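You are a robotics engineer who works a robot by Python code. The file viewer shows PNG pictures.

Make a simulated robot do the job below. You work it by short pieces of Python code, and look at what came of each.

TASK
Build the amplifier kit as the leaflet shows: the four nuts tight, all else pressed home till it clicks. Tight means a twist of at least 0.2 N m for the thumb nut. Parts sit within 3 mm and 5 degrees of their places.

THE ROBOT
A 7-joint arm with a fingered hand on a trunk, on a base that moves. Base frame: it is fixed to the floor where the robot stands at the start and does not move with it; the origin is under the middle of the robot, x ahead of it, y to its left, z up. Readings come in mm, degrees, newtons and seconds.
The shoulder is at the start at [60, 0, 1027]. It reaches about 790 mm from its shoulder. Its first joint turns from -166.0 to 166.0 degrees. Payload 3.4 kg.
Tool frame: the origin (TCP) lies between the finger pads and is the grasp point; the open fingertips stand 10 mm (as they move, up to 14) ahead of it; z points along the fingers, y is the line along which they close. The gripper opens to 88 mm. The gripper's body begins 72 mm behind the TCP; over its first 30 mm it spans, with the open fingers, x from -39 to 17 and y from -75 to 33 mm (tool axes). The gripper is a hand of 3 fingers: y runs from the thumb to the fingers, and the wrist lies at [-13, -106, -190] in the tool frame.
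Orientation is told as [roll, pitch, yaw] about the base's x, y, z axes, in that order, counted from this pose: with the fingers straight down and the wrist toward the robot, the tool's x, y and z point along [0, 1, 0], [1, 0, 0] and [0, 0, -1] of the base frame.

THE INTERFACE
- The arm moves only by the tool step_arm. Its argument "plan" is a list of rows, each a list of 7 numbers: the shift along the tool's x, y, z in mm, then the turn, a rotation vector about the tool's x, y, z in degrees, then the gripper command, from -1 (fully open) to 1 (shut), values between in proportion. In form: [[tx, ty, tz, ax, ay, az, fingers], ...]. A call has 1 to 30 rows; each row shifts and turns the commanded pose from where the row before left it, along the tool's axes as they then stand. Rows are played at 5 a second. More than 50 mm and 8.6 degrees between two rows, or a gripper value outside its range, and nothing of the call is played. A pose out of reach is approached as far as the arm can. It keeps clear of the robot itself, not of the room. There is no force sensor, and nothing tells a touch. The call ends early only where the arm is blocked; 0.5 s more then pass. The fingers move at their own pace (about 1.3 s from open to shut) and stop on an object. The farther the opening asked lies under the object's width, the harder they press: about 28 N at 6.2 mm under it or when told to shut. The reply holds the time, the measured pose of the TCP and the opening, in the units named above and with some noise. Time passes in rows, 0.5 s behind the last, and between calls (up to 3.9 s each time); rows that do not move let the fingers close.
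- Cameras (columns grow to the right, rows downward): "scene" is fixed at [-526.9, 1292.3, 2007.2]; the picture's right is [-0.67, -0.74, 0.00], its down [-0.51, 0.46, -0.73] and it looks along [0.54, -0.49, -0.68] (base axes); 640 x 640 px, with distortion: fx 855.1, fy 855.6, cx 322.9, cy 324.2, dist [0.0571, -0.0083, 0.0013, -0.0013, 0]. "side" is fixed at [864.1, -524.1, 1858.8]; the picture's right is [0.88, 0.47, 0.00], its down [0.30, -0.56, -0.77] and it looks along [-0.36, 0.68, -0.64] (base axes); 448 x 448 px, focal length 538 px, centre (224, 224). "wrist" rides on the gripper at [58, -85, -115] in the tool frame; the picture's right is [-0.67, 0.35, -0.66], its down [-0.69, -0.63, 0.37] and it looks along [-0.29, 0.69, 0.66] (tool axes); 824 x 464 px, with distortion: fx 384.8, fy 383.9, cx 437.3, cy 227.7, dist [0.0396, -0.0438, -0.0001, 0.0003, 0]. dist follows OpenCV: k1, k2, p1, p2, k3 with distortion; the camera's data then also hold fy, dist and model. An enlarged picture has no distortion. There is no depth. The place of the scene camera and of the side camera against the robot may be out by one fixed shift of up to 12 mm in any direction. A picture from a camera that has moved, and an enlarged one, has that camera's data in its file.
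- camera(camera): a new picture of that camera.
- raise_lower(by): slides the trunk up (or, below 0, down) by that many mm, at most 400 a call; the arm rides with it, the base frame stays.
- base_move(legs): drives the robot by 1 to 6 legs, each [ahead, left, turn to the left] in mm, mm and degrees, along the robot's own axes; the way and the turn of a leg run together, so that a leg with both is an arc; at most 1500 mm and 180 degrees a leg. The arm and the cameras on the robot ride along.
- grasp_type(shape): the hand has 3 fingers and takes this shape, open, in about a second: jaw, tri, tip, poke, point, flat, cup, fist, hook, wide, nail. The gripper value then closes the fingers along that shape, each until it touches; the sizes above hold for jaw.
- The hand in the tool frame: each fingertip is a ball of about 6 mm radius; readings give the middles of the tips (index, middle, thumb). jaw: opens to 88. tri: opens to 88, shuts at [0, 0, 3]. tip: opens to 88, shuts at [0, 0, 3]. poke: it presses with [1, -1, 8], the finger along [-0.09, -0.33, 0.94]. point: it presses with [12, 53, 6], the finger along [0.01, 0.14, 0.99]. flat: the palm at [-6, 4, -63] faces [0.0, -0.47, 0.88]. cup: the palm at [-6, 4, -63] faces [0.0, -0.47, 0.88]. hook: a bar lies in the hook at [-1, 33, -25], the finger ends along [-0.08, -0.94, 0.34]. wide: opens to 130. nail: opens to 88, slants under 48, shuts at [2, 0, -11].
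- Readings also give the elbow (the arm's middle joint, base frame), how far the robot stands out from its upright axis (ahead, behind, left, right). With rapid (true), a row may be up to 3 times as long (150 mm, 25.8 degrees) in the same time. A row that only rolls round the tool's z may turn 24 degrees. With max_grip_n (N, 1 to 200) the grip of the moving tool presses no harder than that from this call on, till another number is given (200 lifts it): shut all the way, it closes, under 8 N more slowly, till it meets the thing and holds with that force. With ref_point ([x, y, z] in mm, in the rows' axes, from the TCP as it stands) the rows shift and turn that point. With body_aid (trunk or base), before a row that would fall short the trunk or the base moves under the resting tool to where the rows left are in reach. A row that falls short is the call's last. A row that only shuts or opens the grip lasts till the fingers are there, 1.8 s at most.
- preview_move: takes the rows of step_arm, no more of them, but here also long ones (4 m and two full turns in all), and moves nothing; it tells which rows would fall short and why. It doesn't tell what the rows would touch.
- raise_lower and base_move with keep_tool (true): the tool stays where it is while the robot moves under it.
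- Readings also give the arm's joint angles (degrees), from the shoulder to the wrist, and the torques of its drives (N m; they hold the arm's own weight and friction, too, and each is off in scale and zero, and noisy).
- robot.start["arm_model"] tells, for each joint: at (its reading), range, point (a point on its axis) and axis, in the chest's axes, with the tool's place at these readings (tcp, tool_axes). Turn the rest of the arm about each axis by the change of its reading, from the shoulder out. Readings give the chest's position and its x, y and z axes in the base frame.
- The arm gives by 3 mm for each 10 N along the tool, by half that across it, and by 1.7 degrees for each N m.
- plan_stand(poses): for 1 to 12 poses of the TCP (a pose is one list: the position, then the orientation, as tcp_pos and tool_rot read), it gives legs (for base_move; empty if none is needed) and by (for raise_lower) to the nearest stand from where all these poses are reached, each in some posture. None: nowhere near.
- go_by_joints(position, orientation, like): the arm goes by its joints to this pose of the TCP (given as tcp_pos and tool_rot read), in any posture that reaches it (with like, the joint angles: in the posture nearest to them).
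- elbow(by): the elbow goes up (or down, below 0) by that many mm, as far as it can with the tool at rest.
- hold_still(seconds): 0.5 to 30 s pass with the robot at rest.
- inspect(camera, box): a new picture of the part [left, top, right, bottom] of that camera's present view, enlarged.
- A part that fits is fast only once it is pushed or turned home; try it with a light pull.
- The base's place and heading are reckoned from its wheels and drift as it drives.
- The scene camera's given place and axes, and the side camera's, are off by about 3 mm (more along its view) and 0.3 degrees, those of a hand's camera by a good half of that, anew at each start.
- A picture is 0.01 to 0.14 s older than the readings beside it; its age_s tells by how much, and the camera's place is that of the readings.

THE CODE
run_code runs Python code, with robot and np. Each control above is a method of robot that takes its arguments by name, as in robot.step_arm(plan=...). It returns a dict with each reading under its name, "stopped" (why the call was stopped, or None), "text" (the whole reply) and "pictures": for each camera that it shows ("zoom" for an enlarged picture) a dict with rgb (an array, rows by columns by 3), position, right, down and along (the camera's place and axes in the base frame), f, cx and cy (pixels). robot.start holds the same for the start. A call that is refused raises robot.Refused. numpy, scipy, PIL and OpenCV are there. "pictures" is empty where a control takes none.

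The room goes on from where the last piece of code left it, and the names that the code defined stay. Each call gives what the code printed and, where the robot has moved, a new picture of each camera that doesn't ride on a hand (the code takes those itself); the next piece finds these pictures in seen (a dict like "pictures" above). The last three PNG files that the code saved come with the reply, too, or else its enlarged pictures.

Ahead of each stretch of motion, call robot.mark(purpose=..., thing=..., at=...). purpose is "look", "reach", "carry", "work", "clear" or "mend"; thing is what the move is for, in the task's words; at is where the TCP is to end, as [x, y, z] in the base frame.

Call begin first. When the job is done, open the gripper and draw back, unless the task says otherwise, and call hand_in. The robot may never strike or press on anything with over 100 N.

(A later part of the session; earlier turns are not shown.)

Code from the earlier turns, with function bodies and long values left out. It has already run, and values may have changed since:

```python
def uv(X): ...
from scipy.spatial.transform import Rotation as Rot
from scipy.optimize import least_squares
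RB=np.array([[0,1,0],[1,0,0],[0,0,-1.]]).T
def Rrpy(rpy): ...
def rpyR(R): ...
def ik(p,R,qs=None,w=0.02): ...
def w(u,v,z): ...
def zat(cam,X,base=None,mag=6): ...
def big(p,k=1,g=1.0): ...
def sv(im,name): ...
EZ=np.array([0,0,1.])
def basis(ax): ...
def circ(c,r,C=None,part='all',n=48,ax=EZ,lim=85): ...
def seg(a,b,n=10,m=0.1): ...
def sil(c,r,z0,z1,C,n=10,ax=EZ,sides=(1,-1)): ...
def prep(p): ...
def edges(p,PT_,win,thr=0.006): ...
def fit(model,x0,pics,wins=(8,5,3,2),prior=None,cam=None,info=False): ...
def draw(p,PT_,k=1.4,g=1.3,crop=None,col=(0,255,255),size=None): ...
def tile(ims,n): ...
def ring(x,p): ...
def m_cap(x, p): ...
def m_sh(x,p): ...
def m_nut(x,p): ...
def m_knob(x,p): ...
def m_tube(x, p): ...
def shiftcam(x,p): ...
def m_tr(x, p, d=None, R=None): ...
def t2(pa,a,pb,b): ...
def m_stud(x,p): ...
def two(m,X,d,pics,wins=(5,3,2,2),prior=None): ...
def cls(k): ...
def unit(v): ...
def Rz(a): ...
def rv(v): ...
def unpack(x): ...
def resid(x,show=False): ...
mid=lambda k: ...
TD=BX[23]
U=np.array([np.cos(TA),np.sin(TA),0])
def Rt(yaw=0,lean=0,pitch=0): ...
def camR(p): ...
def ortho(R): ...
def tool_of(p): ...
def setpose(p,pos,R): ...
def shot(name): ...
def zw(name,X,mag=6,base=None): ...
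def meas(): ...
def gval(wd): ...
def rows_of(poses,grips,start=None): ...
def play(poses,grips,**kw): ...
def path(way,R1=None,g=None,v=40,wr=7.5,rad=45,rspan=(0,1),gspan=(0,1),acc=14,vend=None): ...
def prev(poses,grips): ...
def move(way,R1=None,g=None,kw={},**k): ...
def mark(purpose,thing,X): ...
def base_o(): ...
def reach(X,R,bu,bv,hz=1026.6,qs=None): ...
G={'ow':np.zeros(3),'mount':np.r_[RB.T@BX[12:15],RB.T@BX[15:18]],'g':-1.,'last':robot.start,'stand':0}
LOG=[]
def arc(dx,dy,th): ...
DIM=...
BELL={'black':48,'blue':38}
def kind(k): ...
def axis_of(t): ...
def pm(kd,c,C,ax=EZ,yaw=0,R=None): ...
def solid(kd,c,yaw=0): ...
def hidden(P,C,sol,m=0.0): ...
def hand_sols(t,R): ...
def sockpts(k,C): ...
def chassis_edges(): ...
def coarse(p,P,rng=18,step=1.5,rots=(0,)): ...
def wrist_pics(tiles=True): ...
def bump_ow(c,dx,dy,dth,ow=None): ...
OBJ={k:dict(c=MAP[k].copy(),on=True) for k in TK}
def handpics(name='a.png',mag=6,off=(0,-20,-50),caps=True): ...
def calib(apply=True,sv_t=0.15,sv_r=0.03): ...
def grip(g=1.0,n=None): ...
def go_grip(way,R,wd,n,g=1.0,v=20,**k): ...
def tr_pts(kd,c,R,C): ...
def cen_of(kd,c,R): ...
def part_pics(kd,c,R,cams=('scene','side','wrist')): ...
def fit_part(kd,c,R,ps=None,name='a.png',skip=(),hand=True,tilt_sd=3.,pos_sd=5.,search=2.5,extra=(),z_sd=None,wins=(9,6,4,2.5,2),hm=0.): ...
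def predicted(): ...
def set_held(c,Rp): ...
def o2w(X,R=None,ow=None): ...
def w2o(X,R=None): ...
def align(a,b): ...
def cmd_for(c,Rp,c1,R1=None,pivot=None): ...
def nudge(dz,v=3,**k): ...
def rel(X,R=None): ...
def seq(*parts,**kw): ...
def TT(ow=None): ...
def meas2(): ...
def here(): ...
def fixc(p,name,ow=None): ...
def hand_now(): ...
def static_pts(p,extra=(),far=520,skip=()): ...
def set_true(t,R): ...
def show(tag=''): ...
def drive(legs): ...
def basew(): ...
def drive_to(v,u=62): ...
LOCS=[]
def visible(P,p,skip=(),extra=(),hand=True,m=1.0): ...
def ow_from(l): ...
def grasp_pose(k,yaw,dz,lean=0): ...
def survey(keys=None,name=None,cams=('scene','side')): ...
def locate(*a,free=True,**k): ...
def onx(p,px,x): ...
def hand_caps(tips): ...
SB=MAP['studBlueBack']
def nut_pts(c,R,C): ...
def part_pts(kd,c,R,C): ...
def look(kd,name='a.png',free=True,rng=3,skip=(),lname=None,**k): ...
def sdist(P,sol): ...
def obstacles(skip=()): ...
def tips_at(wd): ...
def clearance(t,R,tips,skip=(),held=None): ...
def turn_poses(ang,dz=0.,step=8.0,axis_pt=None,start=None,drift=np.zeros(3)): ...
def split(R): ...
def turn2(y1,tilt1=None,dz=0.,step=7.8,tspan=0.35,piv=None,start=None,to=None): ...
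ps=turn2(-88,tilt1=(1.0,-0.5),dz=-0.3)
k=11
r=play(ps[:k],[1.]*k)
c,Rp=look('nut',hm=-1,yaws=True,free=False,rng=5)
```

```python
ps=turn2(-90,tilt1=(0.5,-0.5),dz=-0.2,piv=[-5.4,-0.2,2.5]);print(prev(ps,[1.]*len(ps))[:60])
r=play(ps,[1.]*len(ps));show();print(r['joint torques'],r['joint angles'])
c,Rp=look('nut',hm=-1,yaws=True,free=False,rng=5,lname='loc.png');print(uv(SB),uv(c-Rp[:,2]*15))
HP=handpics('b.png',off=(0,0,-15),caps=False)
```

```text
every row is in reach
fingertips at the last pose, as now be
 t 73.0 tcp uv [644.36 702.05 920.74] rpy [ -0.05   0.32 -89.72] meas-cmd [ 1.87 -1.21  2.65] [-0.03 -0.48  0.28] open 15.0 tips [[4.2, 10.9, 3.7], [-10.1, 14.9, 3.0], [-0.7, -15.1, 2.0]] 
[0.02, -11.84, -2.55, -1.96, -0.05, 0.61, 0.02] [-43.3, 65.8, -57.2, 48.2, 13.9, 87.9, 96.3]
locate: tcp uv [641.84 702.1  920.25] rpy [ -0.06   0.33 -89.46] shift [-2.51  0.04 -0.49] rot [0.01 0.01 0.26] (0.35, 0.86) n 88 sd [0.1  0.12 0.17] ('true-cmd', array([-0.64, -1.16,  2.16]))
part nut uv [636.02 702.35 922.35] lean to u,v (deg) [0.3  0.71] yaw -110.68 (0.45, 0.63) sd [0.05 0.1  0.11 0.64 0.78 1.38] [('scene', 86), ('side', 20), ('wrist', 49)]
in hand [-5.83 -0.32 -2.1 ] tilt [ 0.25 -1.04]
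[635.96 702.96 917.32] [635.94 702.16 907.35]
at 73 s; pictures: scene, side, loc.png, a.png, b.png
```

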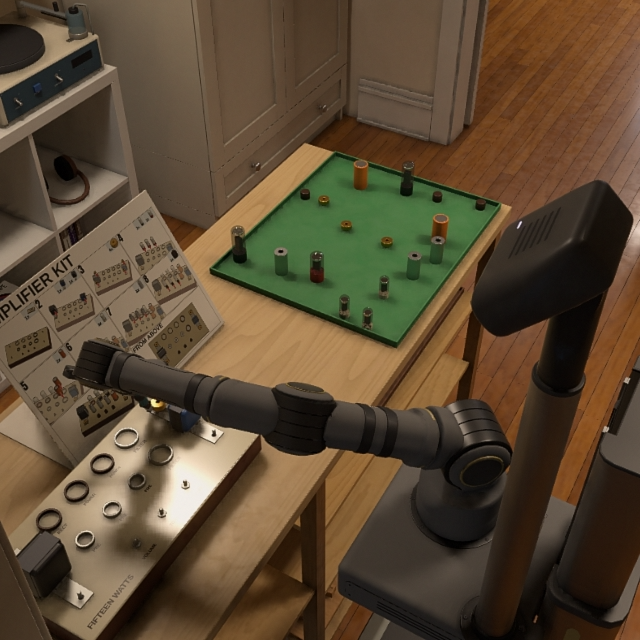

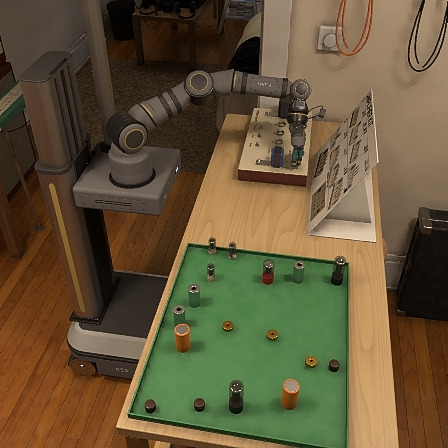

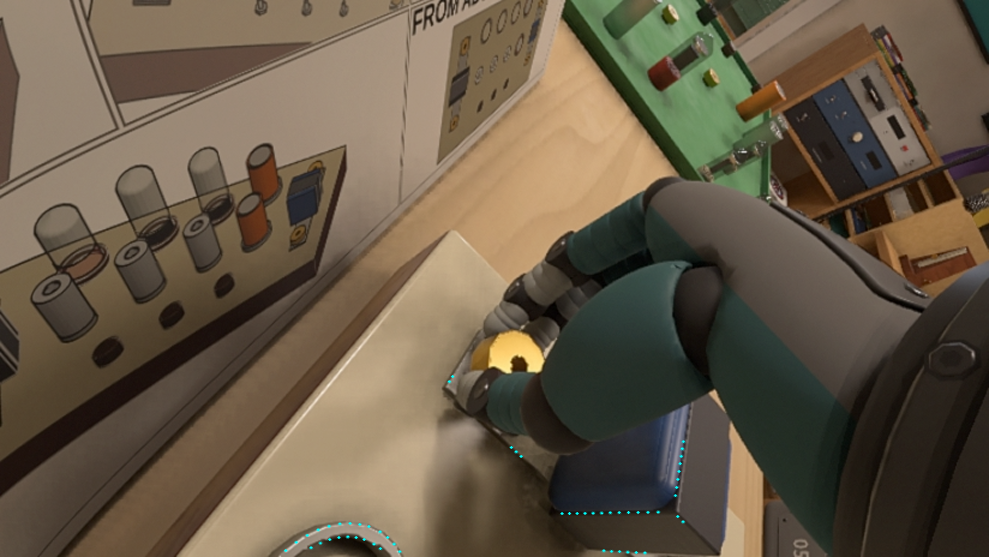

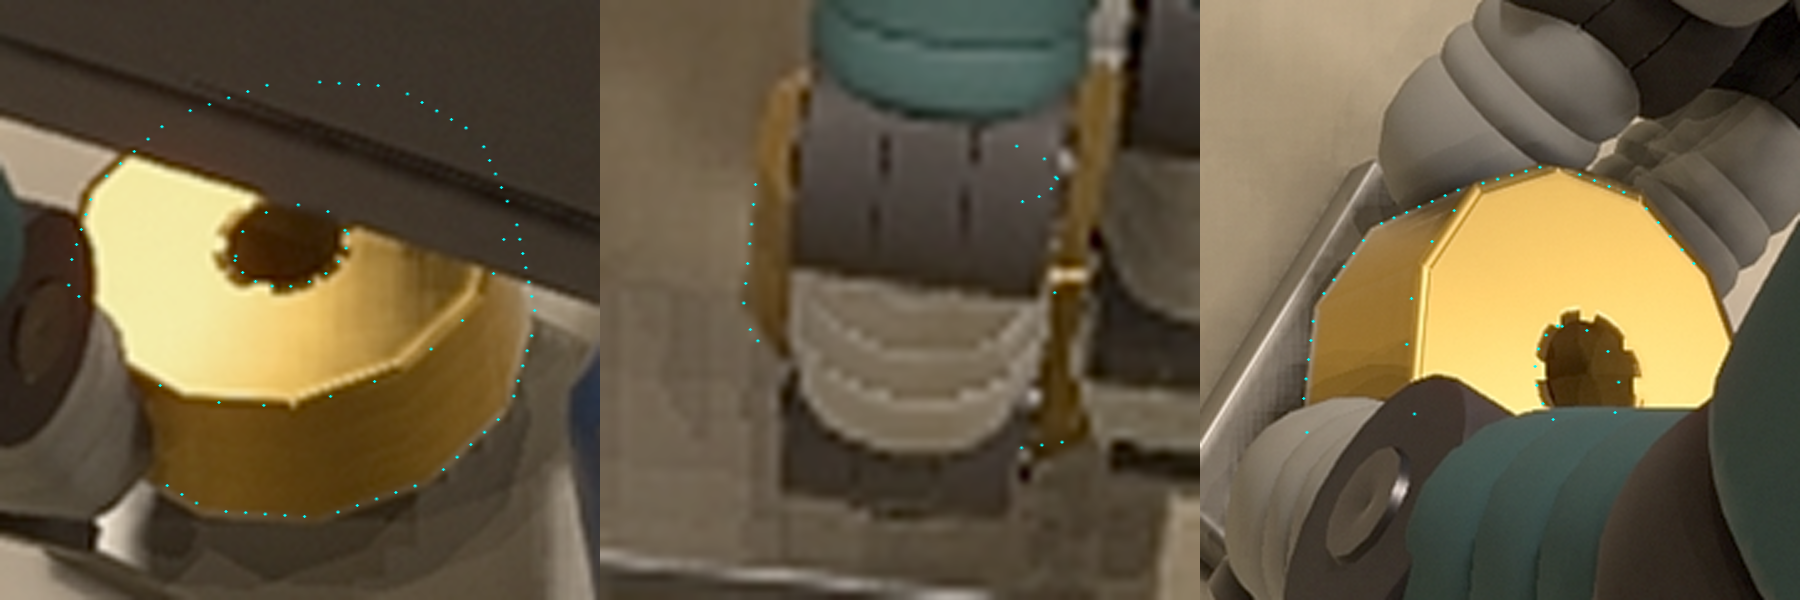

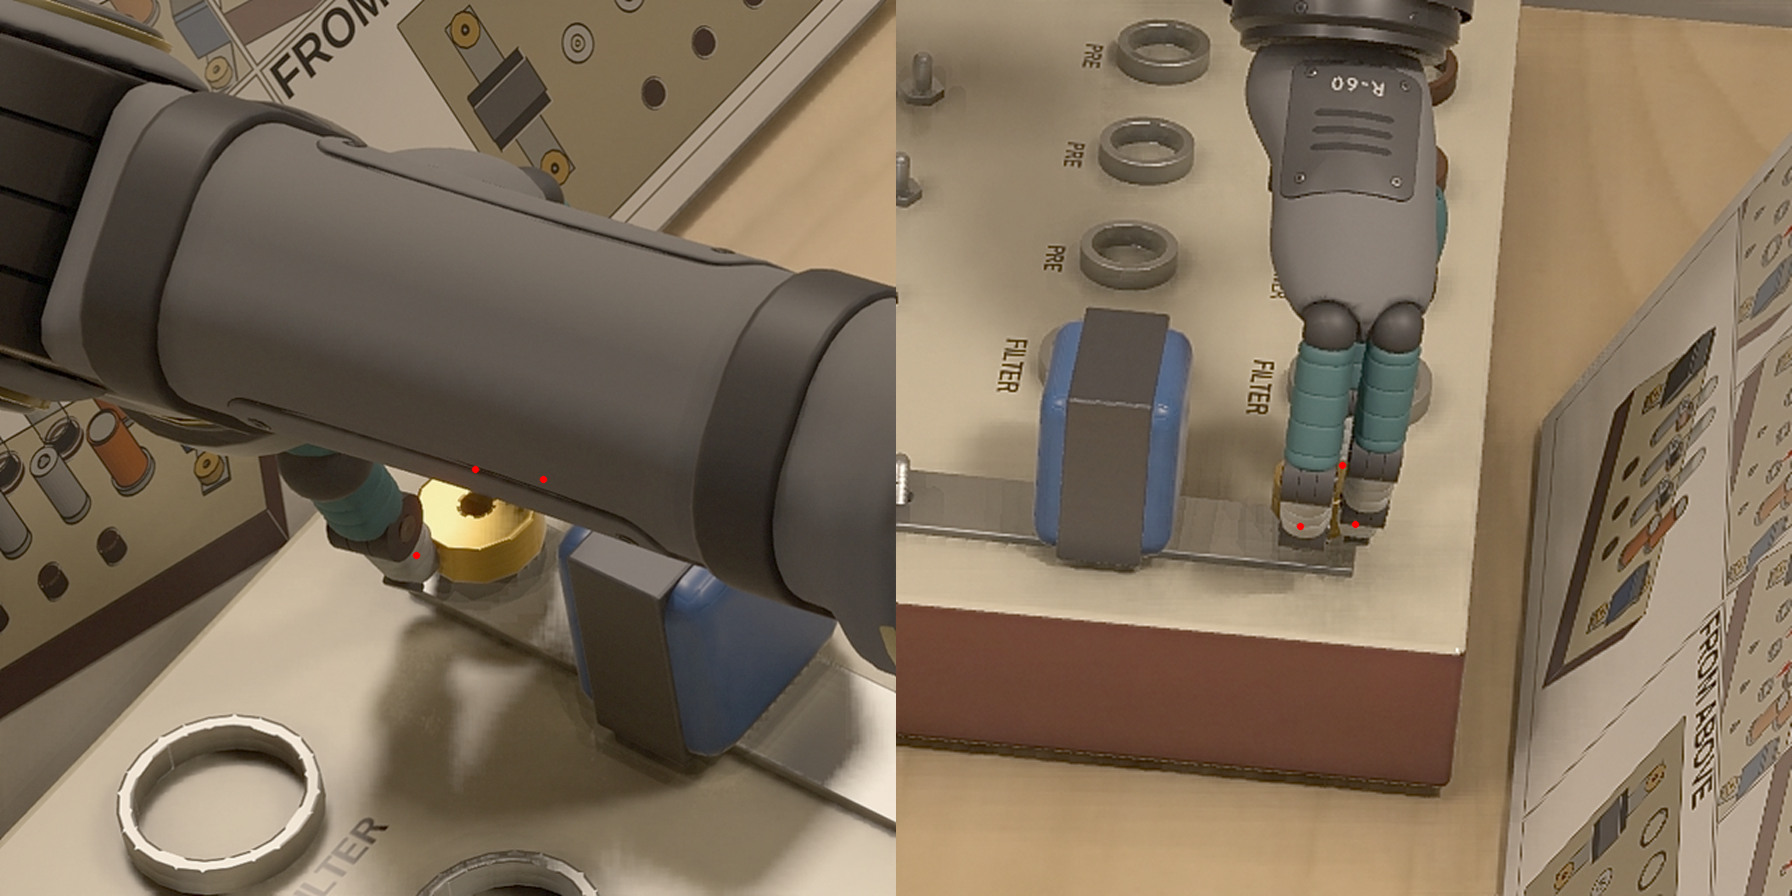

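```python
def rows_of(poses,grips,start=None,ref=None):
    c,Rc=start or G['cmd'];rows=[];ref=np.zeros(3) if ref is None else np.array(ref,float)
    for (p,R),g in zip(poses,grips):
        rows.append([round(float(v),6)+0. for v in np.r_[Rc.T@(p+R@ref-c-Rc@ref),np.degrees(Rot.from_matrix(Rc.T@R).as_rotvec()),g]]);c,Rc=p,R
    return rows
def play(poses,grips,ref=None,**kw):
    if ref is not None: kw['ref_point']=[float(v) for v in ref]
    n=len(poses);nc=int(np.ceil(n/30));cuts=[int(round(n*i/nc)) for i in range(nc+1)]
    for i,j in zip(cuts[:-1],cuts[1:]):
        rows=rows_of(poses[i:j],grips[i:j],ref=ref);r=robot.step_arm(plan=rows,**kw)
        G['last']=r;G['cmd']=poses[j-1];G['g']=grips[j-1];LOG.append((r,meas(),G['cmd'],G['ow'].copy()))
        if r['stopped']: print('STOPPED',r['text']);G['cmd']=meas2();return r
    return r
NREF=np.array([-2.6,-0.6,3.0])   # the middle of the nut's head in the tool frame
def npose(axis,z,yaw,pitch=0.):
    R=Rt(yaw,0,pitch);return w2o(np.r_[axis[:2],z]-R@NREF,R)
def sweep(axis,z,y0,y1,step,pitch=0.):
    n=int(np.ceil(abs(y1-y0)/step-1e-6));return [npose(axis,z,y0+(y1-y0)*k/n,pitch) for k in range(1,n+1)]
def worst(poses,tips,skip=()): return min((clearance(*o2w(p_,R_),tips,skip)+(round(split(o2w(p_,R_)[1])[0]),) for p_,R_ in poses),key=lambda a:a[0])
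for lift in (0,8,12,16):
    print(lift,[worst(sweep(SB,917.3+lift,-95,95,10),tips_at(wd)) for wd in (24,32,36)])
print(prev(sweep(SB,917,-90,97,20)+sweep(SB,917,97,-95,20),[1.]*20)[:200])
```

```text
0 [(0.1, 'blue', 10, 5), (-1.6, 'blue', 10, 5), (-2.5, 'blue', 10, 5)]
8 [(2.4, 'blue', 10, 5), (0.1, 'blue', 10, 5), (-1.0, 'blue', 10, 5)]
12 [(3.6, 'blue', 10, 5), (1.0, 'blue', 10, 5), (-0.2, 'blue', 10, 5)]
16 [(4.8, 'blue', 10, 5), (2.0, 'blue', 10, 5), (0.6, 'blue', 10, 5)]
every row is in reach
fingertips at the last pose, as now bent (base frame): [[387.0, 855.0, 916.0], [375.0, 849.0, 916.0], [378.0, 880.0, 917.0]]
at 73 s; pictures: scene, side
```

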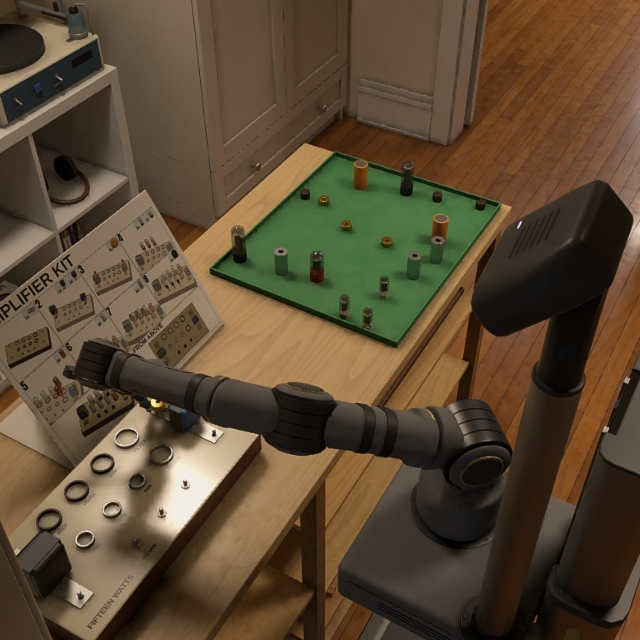

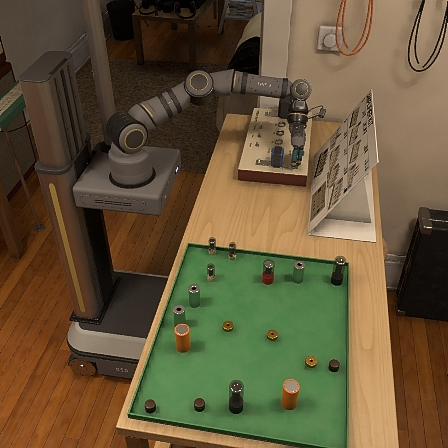

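```python
def regrip(axis,ztop,y0,y1,away=np.zeros(3),lift=13.,wd=33,step=24,unload=0.,pitch=0.):
    """poses and grips: open, rise, roll back to y1, come down, shut"""
    P=[];Gs=[];go=gval(wd);z=ztop-5
    if unload: P.append((G['cmd'][0]+EZ*unload,G['cmd'][1]));Gs.append(G['g'])
    P.append(P[-1] if P else G['cmd']);Gs.append(go)
    if lift: P.append(npose(axis+away*0.3,z+lift*0.7,y0,pitch));P.append(npose(axis+away,z+lift,y0,pitch));Gs+=[go]*2
    else: P.append(npose(axis,z,y0,pitch));Gs.append(go)
    s=sweep(axis+away,z+lift,y0,y1,step,pitch);P+=s;Gs+=[go]*len(s)
    if lift: P+=[npose(axis+away*0.2,z+lift*0.6,y1,pitch),npose(axis,z,y1,pitch)];Gs+=[go]*2
    P+=[P[-1],P[-1]];Gs+=[go,1.0]
    return P,Gs
def nutlook(stud,ztop,name='a.png',lname=None,cams=('scene','side','wrist'),free=False):
    c0=np.r_[stud[:2],ztop];locate(rng=4,extra=[solid('nut',c0)],name=lname,free=free)
    c,Rp=fit_part('nut',c0,Rz(TD),ps=part_pics('nut',c0,np.eye(3),cams),search=0.5,tilt_sd=0.5,pos_sd=0.5,z_sd=2,hm=-1,name=name)
    t,R=here();ny=np.degrees(np.arctan2(Rp[1,0],Rp[0,0]))-TD;hy=split(R)[0]
    print('nut in hand',R.T@(c-t),'nut yaw mod30',round(ny%30,1),'rel to hand mod30',round((ny-hy)%30,1),'hand yaw',round(hy,1),'torques',G['last']['joint torques']);return c
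mark('work','thumb nut',SB+EZ*3)
P,Gs=regrip(SB,922.3,-90,97,away=U*4,unload=2.0)
r=play(P,Gs,ref=NREF,max_grip_n=22);show()
c=nutlook(SB,922.3)
```

```text
t 78.2 tcp uv [633.67 703.82 921.59] rpy [-0.3   0.18 96.72] meas-cmd [0.36 0.58 1.29] [-0.04 -0.35 -0.27] open 19.4 tips [[4.5, 13.8, 3.7], [-8.9, 16.3, 2.7], [0.0, -17.8, 2.8]] 
locate: tcp uv [633.06 702.16 921.32] rpy [-0.46  0.37 96.74] shift [-0.6  -1.66 -0.27] rot [-0.1  -0.22  0.02] (0.47, 0.73) n 954 sd [0.05 0.08 0.11] ('true-cmd', array([-0.25, -1.08,  1.02]))
part nut uv [636.12 703.08 922.61] lean to u,v (deg) [ 0.84 -0.15] yaw 11.51 (0.47, 0.76) sd [0.04 0.08 0.09 0.39 0.44 1.32] [('scene', 60), ('side', 56), ('wrist', 60)]
nut in hand [-3.16  0.54 -1.26] nut yaw mod30 11.5 rel to hand mod30 4.8 hand yaw 96.7 torques [0.76, -14.06, 0.07, -3.79, 0.03, 0.03, 0.03]
at 78 s; pictures: scene, side, a.png
```

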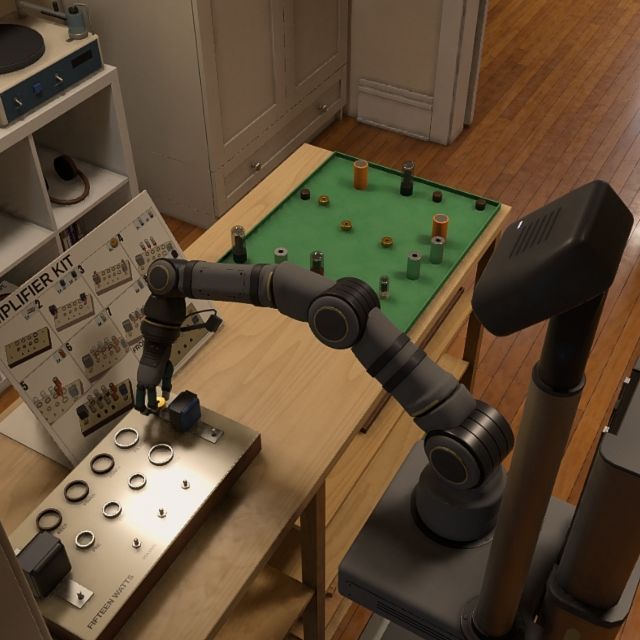

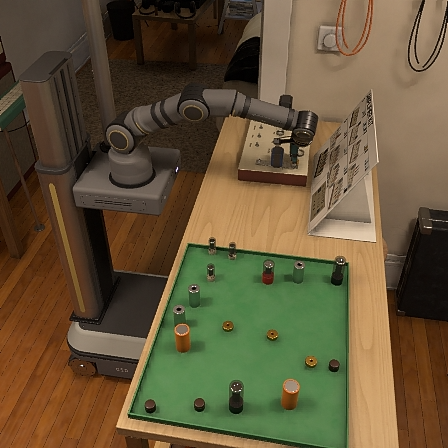

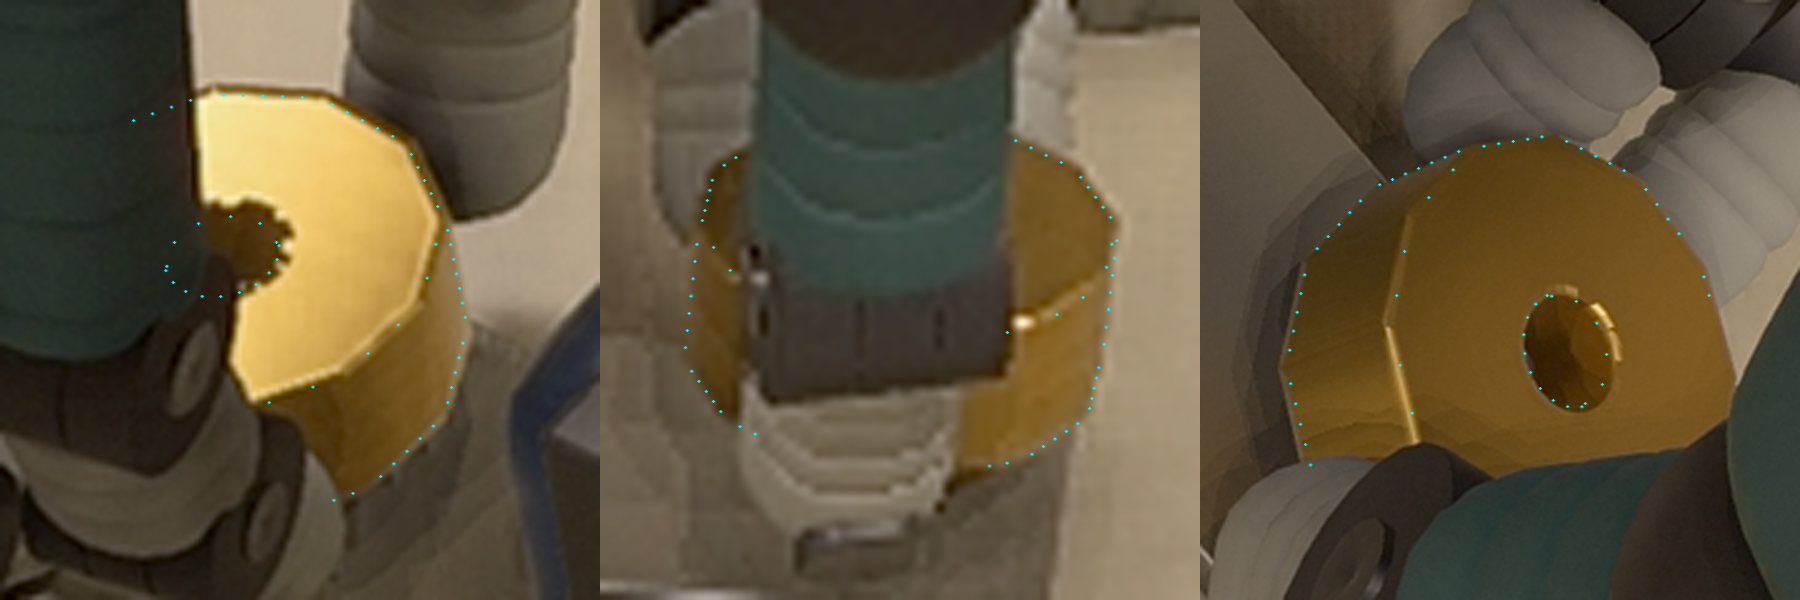

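```python
def stroke(axis,z,y0,y1,step=16,pitch=0.):
    P=[npose(axis,z,y0,pitch)]+sweep(axis,z,y0,y1,step,pitch);return P,[1.]*len(P)
P,Gs=stroke(SB,922.3-5-1.8,97,-95)
r=play(P,Gs,ref=NREF);show()
c=nutlook(SB,921.5)
```

```text
t 81.3 tcp uv [642.63 701.66 920.31] rpy [  0.97  -0.04 -94.93] meas-cmd [ 4.13 -0.49  1.81] [ 0.18 -0.95  0.07] open 15.4 tips [[5.9, 11.4, 2.5], [-9.9, 14.4, 2.7], [1.0, -14.6, 2.1]] 
locate: tcp uv [639.55 701.72 919.89] rpy [  1.14   0.65 -94.82] shift [-3.07  0.06 -0.43] rot [ 0.71 -0.01  0.1 ] (0.41, 0.8) n 87 sd [0.1  0.1  0.17] ('true-cmd', array([ 1.06, -0.41,  1.39]))
part nut uv [636.15 702.64 922.35] lean to u,v (deg) [-0.2  -0.33] yaw 2.21 (0.28, 0.54) sd [0.05 0.1  0.1  0.39 0.44 1.51] [('scene', 80), ('side', 17), ('wrist', 54)]
nut in hand [-3.42 -0.66 -2.52] nut yaw mod30 2.2 rel to hand mod30 7.0 hand yaw -94.8 torques [2.0, -12.51, -3.78, -0.87, -0.84, 1.6, -0.04]
at 81 s; pictures: scene, side, a.png
```

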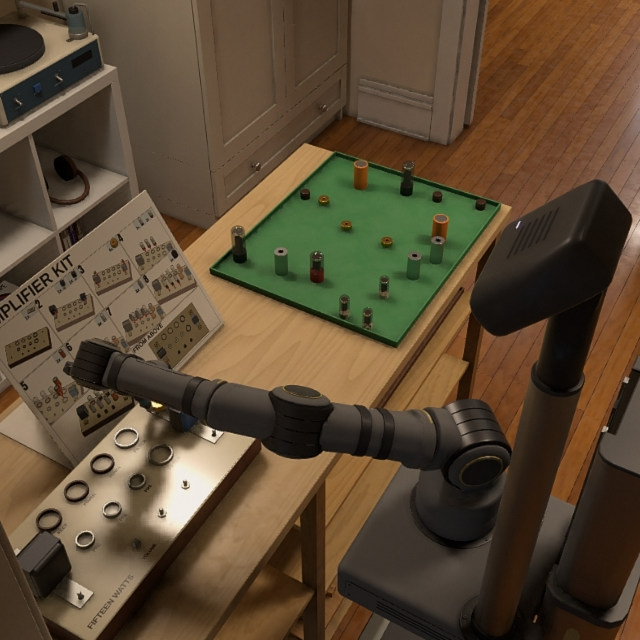

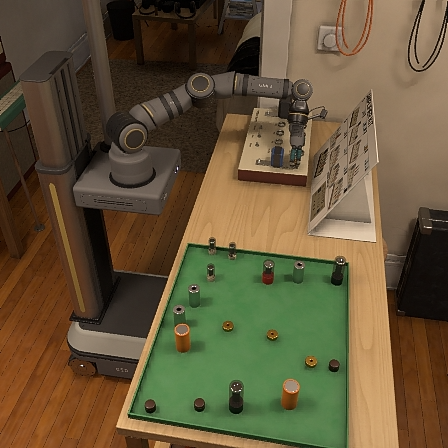

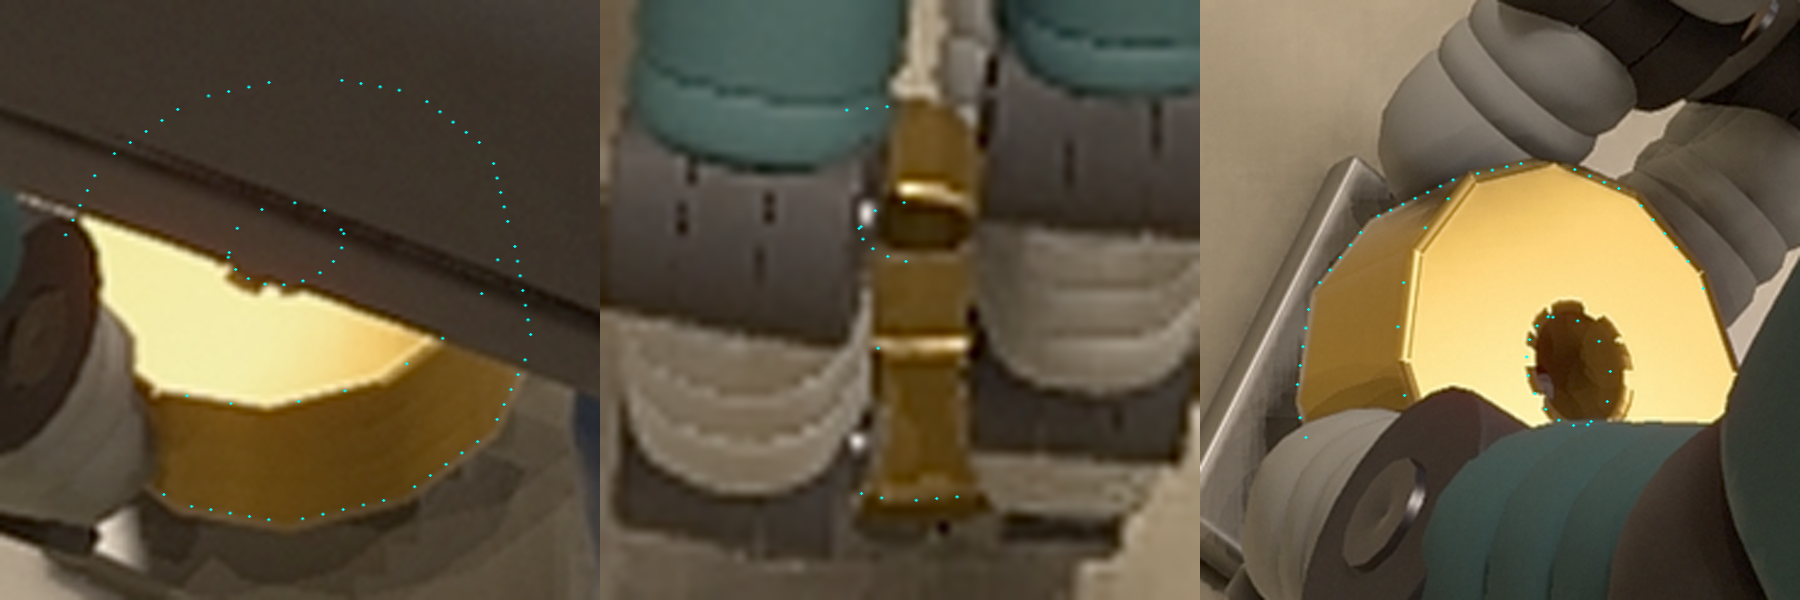

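```python
L2=[l for l in LOCS if l['stand']==2]
def rs(x):
    o=[]
    for l in L2:
        tm,Rm=l['meas'];o.append((l['t']-(Rz(x[2])@tm+[x[0],x[1],x[3]])-l['R']@np.r_[x[4:6],0]))
    return np.concatenate(o)
s=least_squares(rs,np.r_[G['ow'],G['dz'],0,0],loss='soft_l1',f_scale=0.6);print(s.x,G['ow'],G['dz'])
for l,e in zip(L2,s.fun.reshape(-1,3)): print(uv(l['t']),round(split(l['R'])[0]),uv(e),np.degrees(l['R'].T@Rot.from_matrix(l['R']@(Rz(s.x[2])@l['meas'][1]).T).as_rotvec()))
```

```text
[ 2.63  1.67  0.21  1.55 -1.28 -0.12] [5.29 2.02 0.29] 1.891536154048822
[ 592.24  566.56 1017.92] 0 [ 0.68  0.1  -1.31] [-0.06  0.18 -0.1 ]
[554.44 146.26 899.99] -45 [ 0.11 -0.64  0.72] [ 0.05 -0.19 -0.11]
[554.38 146.3  899.86] -45 [ 0.05 -0.6   0.6 ] [ 0.02 -0.15 -0.09]
[500.1  161.39 869.96] -12 [-0.69  0.54 -0.16] [0.19 0.03 0.01]
[637.02 705.49 937.42] 90 [-0.93 -0.16  0.56] [ 0.08 -0.28 -0.09]
[630.61 703.24 930.58] 90 [0.36 0.49 0.25] [ 0.15 -0.41 -0.15]
[631.44 703.59 923.95] 90 [0.23 0.26 0.01] [ 0.16 -0.38 -0.16]
[630.74 703.64 920.69] 90 [ 0.06  0.36 -0.31] [ 0.17 -0.37 -0.17]
[635.66 708.58 919.86] 5 [-0.73 -0.14 -0.55] [-0.51 -0.11 -0.72]
[641.84 702.1  920.25] -89 [ 0.41  0.32 -0.15] [ 0.01 -0.01 -0.34]
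[633.06 702.16 921.32] 97 [-0.25 -1.32  0.06] [ 0.19 -0.16 -0.1 ]
[639.55 701.72 919.89] -95 [-0.16  0.21 -0.06] [ 0.69  0.17 -0.17]
at 81 s; pictures: none, as the robot has not moved
```

```python
G['mount'][:2]+=s.x[4:6];G['ow']=s.x[:3].copy();G['dz']=s.x[3];G['true']=None
for l in LOCS: l['t']=l['t']-l['R']@np.r_[s.x[4:6],0]
P,Gs=regrip(SB,921.6,-95,97,away=U*4,unload=1.5)
r=play(P[:-2],Gs[:-2],ref=NREF);show()
c=nutlook(SB,921.5,free=True)
```

```text
t 85.7 tcp uv [634.02 702.53 919.74] rpy [-0.22 -0.06 96.72] meas-cmd [ 0.71 -0.71  0.14] [ 0.15 -0.18 -0.28] open 34.2 tips [[5.3, 21.9, 3.6], [-9.9, 23.1, 3.6], [1.0, -22.9, 2.7]] 
locate: tcp uv [633.6  701.13 920.19] rpy [-0.38  0.14 96.8 ] shift [-0.41 -1.4   0.45] rot [-0.11 -0.22  0.08] (0.53, 0.72) n 916 sd [0.05 0.09 0.13] 
part nut uv [636.06 702.64 922.44] lean to u,v (deg) [ 1.43 -0.45] yaw 1.99 (0.41, 0.78) sd [0.05 0.07 0.08 0.34 0.46 1.33] [('scene', 67), ('side', 56), ('wrist', 68)]
nut in hand [-2.63  1.21 -2.24] nut yaw mod30 2.0 rel to hand mod30 25.2 hand yaw 96.8 torques [-0.72, -13.2, 0.54, -3.76, 0.29, 0.1, 0.08]
at 86 s; pictures: scene, side, a.png
```

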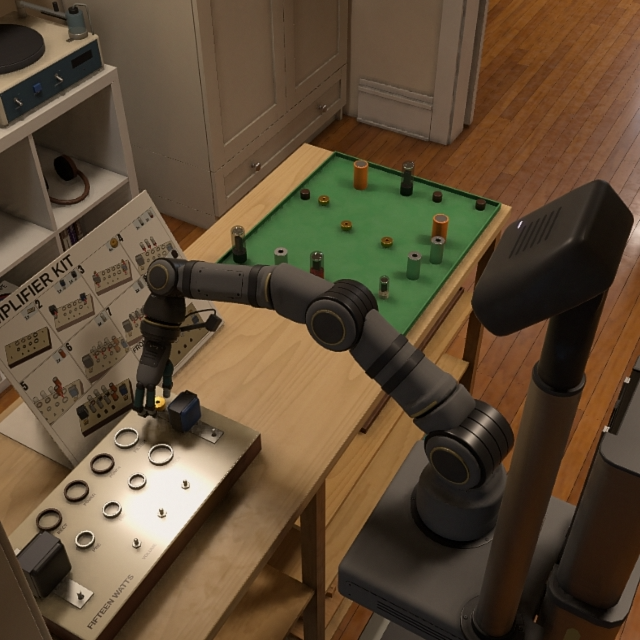

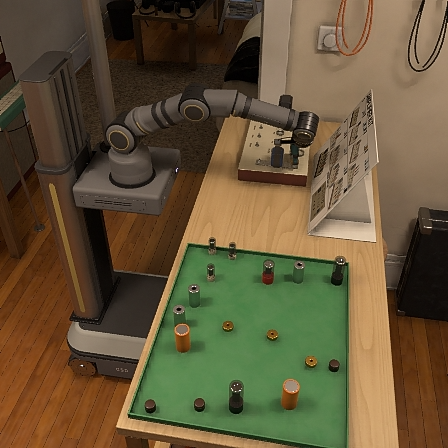

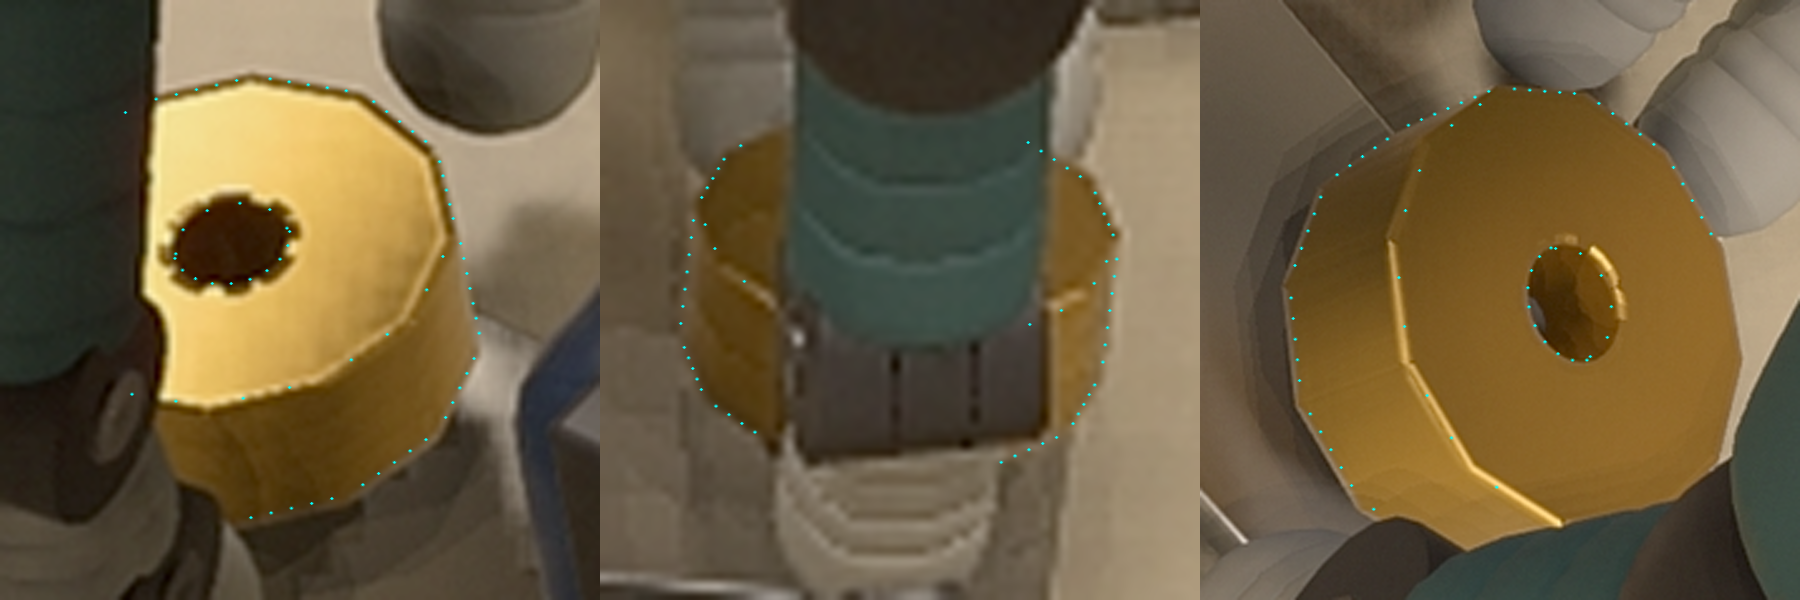

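```python
def nutz(stud,z0,cams=('scene','side','wrist'),skip=(),hand=True):
    c0=np.r_[stud[:2],z0];ps=part_pics('nut',c0,np.eye(3),cams);o=[]
    for p in ps:
        best=None
        for y0 in(0,10,20):
            for dz in(-0.8,0,0.8):
                P0=nut_pts(c0+EZ*dz,Rz(TD+y0),p['position']);ok=visible(P0,p,skip,hand=hand,m=0.5);P0=P0[ok]
                if len(P0)<10: continue
                def m(x,p):
                    Q=Rz(x[1]);return np.hstack([(P0[:,:3]-c0)@Q.T+c0+EZ*x[0]+x[2]*p['right'],P0[:,3:]@Q.T])
                x,st=fit(m,[0,0,0],[p],wins=(4,3,2),prior=[3,10,0.5])
                if best is None or (st[1],-st[0])>(best[0][1],-best[0][0]): best=(st,round(z0+dz+x[0],2),round((y0+x[1])%30,1),round(x[2],2),len(P0))
        o.append((p['name'],best))
    print(o);return o
nutz(SB,922.3)
nutz(OBJ['nut3']['c'],871.2,('scene','side'),skip=('nut3',));nutz(OBJ['nut2']['c'],871.2,('scene','side'),skip=('nut2',))
p=zw('wrist',SB+EZ*3,6);sv(draw(p,circ(SB,1.94,n=24),k=1.5,g=1.8),'a.png')
```

```text
[('scene', ((0.15, 0.8), np.float64(922.87), np.float64(1.5), np.float64(0.16), 60)), ('side', ((0.43, 1.0), np.float64(922.45), np.float64(13.8), np.float64(0.21), 48)), ('wrist', ((0.7, 0.73), np.float64(922.15), np.float64(2.3), np.float64(0.06), 64))]
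[('scene', ((0.33, 0.88), np.float64(871.4), np.float64(7.1), np.float64(-0.04), 102)), ('side', ((0.4, 0.84), np.float64(871.58), np.float64(0.5), np.float64(0.01), 102))]
[('scene', ((0.44, 0.87), np.float64(871.54), np.float64(17.4), np.float64(-0.09), 102)), ('side', ((0.4, 0.86), np.float64(871.52), np.float64(3.5), np.float64(-0.02), 102))]
at 86 s; pictures: a.png
```

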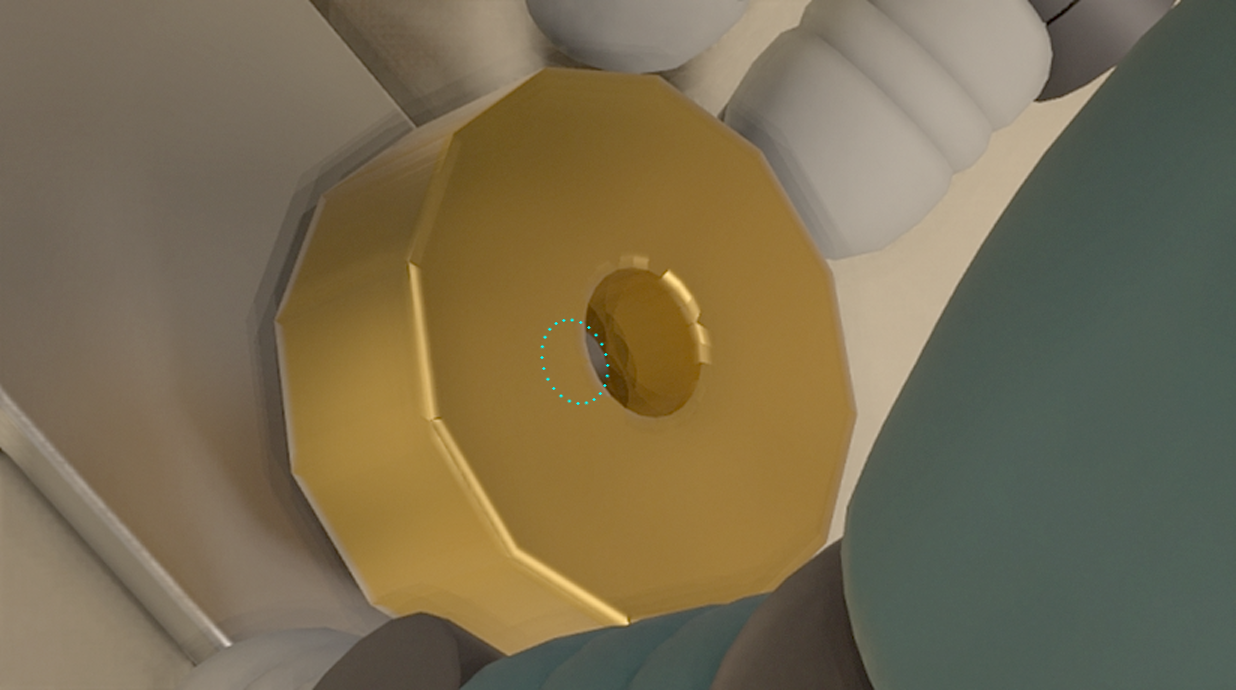

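```python
def cycle(stud,ztop,y0,y1,away,ret=True,press=1.3,step=16,pitch=0.,n=22,lift=13.,wd=33):
    """open hand at y0: grip, turn to y1, (let go and wind back to y0)"""
    z=ztop-5;P=[npose(stud,z,y0,pitch)]*2;Gs=[G['g'],1.0]
    a,b=stroke(stud,z-press,y0,y1,step,pitch);P+=a;Gs+=b
    r=play(P,Gs,ref=NREF,max_grip_n=n);tq=r['joint torques'];print('end of stroke: meas-cmd',uv(meas2()[0]-G['cmd'][0]),np.degrees(Rot.from_matrix(meas2()[1]@G['cmd'][1].T).as_rotvec()),'tq',tq,'open',r['gripper_width'],r['fingertips'])
    if ret and not r['stopped']:
        P,Gs=regrip(stud,ztop-abs(y1-y0)/360,y1,y0,away=away,unload=0,lift=lift,wd=wd,pitch=pitch);r=play(P[:-2],Gs[:-2],ref=NREF)
    return r
r=cycle(SB,922.5,97,-95,U*4);show()
locate(rng=3,extra=[solid('nut',SB+EZ*5)],name=None);nutz(SB,922.0)
p=zw('wrist',SB+EZ*3,6);sv(draw(p,circ(SB,1.94,n=24),k=1.2,g=1.8),'a.png')
```

```text
end of stroke: meas-cmd [ 2.02 -3.28  0.39] [-0.24 -0.35 -0.28] tq [-2.48, -13.69, -2.26, -2.76, 0.38, 0.92, -0.08] open 13.4 [[6.0, 8.9, 3.1], [-8.6, 12.4, 3.7], [-0.1, -17.8, 2.1]]
 t 94.4 tcp uv [633.6  704.25 920.31] rpy [-0.25  0.08 96.99] meas-cmd [0.3  1.01 0.35] [ 0.04 -0.26 -0.01] open 34.5 tips [[5.7, 22.3, 3.4], [-9.5, 23.6, 2.8], [-0.9, -24.9, 2.2]] 
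locate: tcp uv [633.98 704.54 920.36] rpy [-0.33  0.32 96.92] shift [0.37 0.29 0.05] rot [-0.19 -0.18 -0.07] (0.56, 0.77) n 929 sd [0.05 0.08 0.12] 
[('scene', ((0.45, 0.77), np.float64(921.41), np.float64(25.7), np.float64(-0.04), 65)), ('side', ((0.22, 0.98), np.float64(921.93), np.float64(8.2), np.float64(0.03), 48)), ('wrist', ((0.65, 0.68), np.float64(921.95), np.float64(5.8), np.float64(-0.07), 63))]
at 94 s; pictures: scene, side, a.png
```

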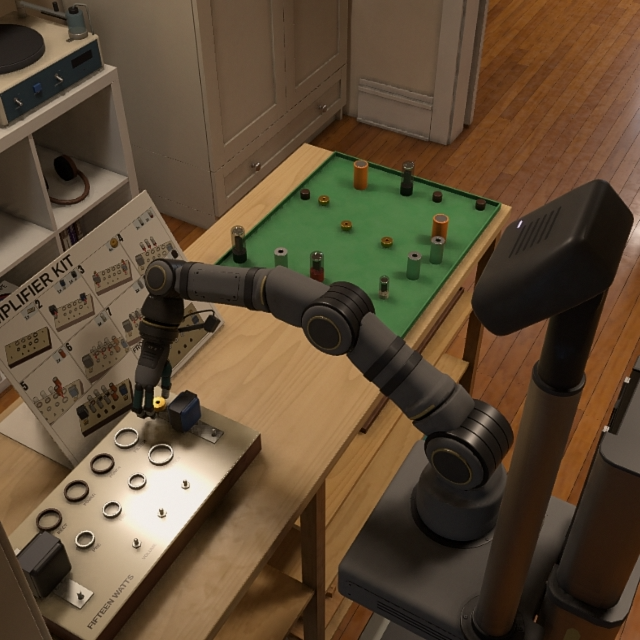

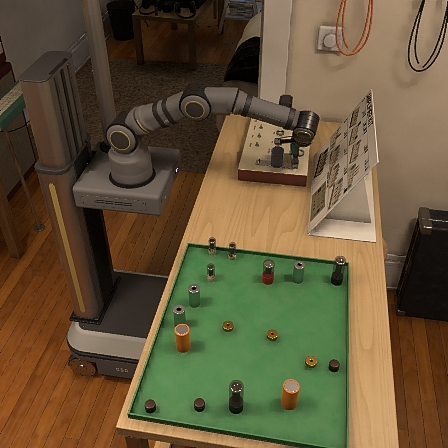

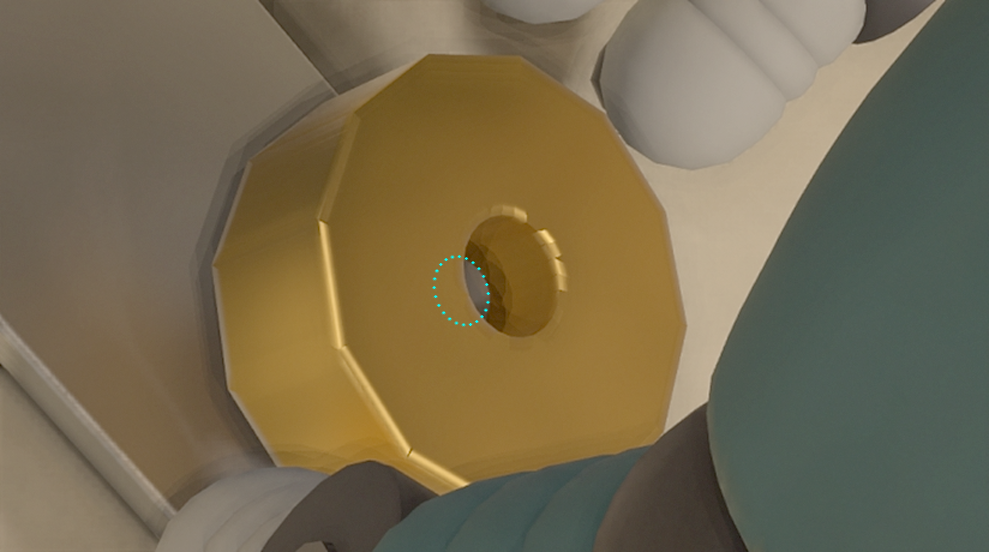

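```python
for zt in (921.8,921.2):
    r=cycle(SB,zt,97,-95,U*4);show()
    if r['stopped']: break
    locate(rng=3,extra=[solid('nut',SB+EZ*5)],name=None,free=False);nutz(SB,zt-0.6)
p=zw('wrist',SB+EZ*3,6);sv(draw(p,circ(SB,1.94,n=24),k=1.2,g=1.8),'a.png')
p=zw('side',SB,6);sv(draw(p,SB[None]-EZ*5,crop=50,size=700),'b.png')
```

```text
end of stroke: meas-cmd [ 0.74 -2.56  0.35] [-0.18 -0.28 -0.17] tq [-1.39, -13.13, -2.59, -1.57, 0.03, 0.96, -0.05] open 15.8 [[4.4, 12.0, 2.8], [-10.1, 13.8, 3.6], [0.7, -15.1, 1.8]]
 t 102.5 tcp uv [632.46 702.77 920.52] rpy [-0.09  0.28 96.78] meas-cmd [-0.85 -0.46  1.26] [-0.21 -0.2  -0.22] open 33.5 tips [[4.8, 23.8, 3.0], [-8.5, 21.5, 4.1], [-0.2, -24.9, 2.7]] 
locate: tcp uv [632.49 703.76 919.56] rpy [-0.04  0.33 96.68] shift [ 0.03  0.99 -0.97] rot [-0.07  0.02 -0.1 ] (0.54, 0.73) n 921 sd [0.04 0.09 0.13] ('true-cmd', array([-0.81,  0.52,  0.29]))
[('scene', ((0.26, 0.81), np.float64(920.79), np.float64(24.5), np.float64(-0.17), 63)), ('side', ((0.24, 1.0), np.float64(921.46), np.float64(18.9), np.float64(0.1), 46)), ('wrist', ((0.37, 0.73), np.float64(921.47), np.float64(24.2), np.float64(-0.58), 62))]
end of stroke: meas-cmd [ 1.12 -1.87 -0.24] [-0.38 -0.32 -0.23] tq [-2.49, -13.55, -2.39, -1.25, 0.13, 1.79, -0.25] open 16.3 [[6.0, 11.2, 3.0], [-10.1, 13.5, 2.7], [0.9, -16.2, 1.6]]
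 t 110.7 tcp uv [633.07 701.96 918.92] rpy [ 0.02  0.19 97.12] meas-cmd [-0.25 -1.27  0.25] [-0.18 -0.06  0.12] open 34.0 tips [[4.7, 23.1, 2.4], [-10.6, 22.2, 3.4], [0.3, -23.8, 2.5]] 
locate: tcp uv [633.39 702.49 918.37] rpy [-0.21  0.43 96.67] shift [ 0.32  0.53 -0.56] rot [-0.12 -0.31 -0.44] (0.52, 0.74) n 907 sd [0.04 0.08 0.11] ('true-cmd', array([ 0.09, -0.74, -0.3 ]))
[('scene', ((0.28, 0.89), np.float64(921.21), np.float64(28.7), np.float64(0.12), 61)), ('side', ((0.26, 0.94), np.float64(920.91), np.float64(18.1), np.float64(0.18), 47)), ('wrist', ((0.56, 0.7), np.float64(921.31), np.float64(25.0), np.float64(-0.51), 61))]
at 111 s; pictures: scene, side, a.png, b.png
```

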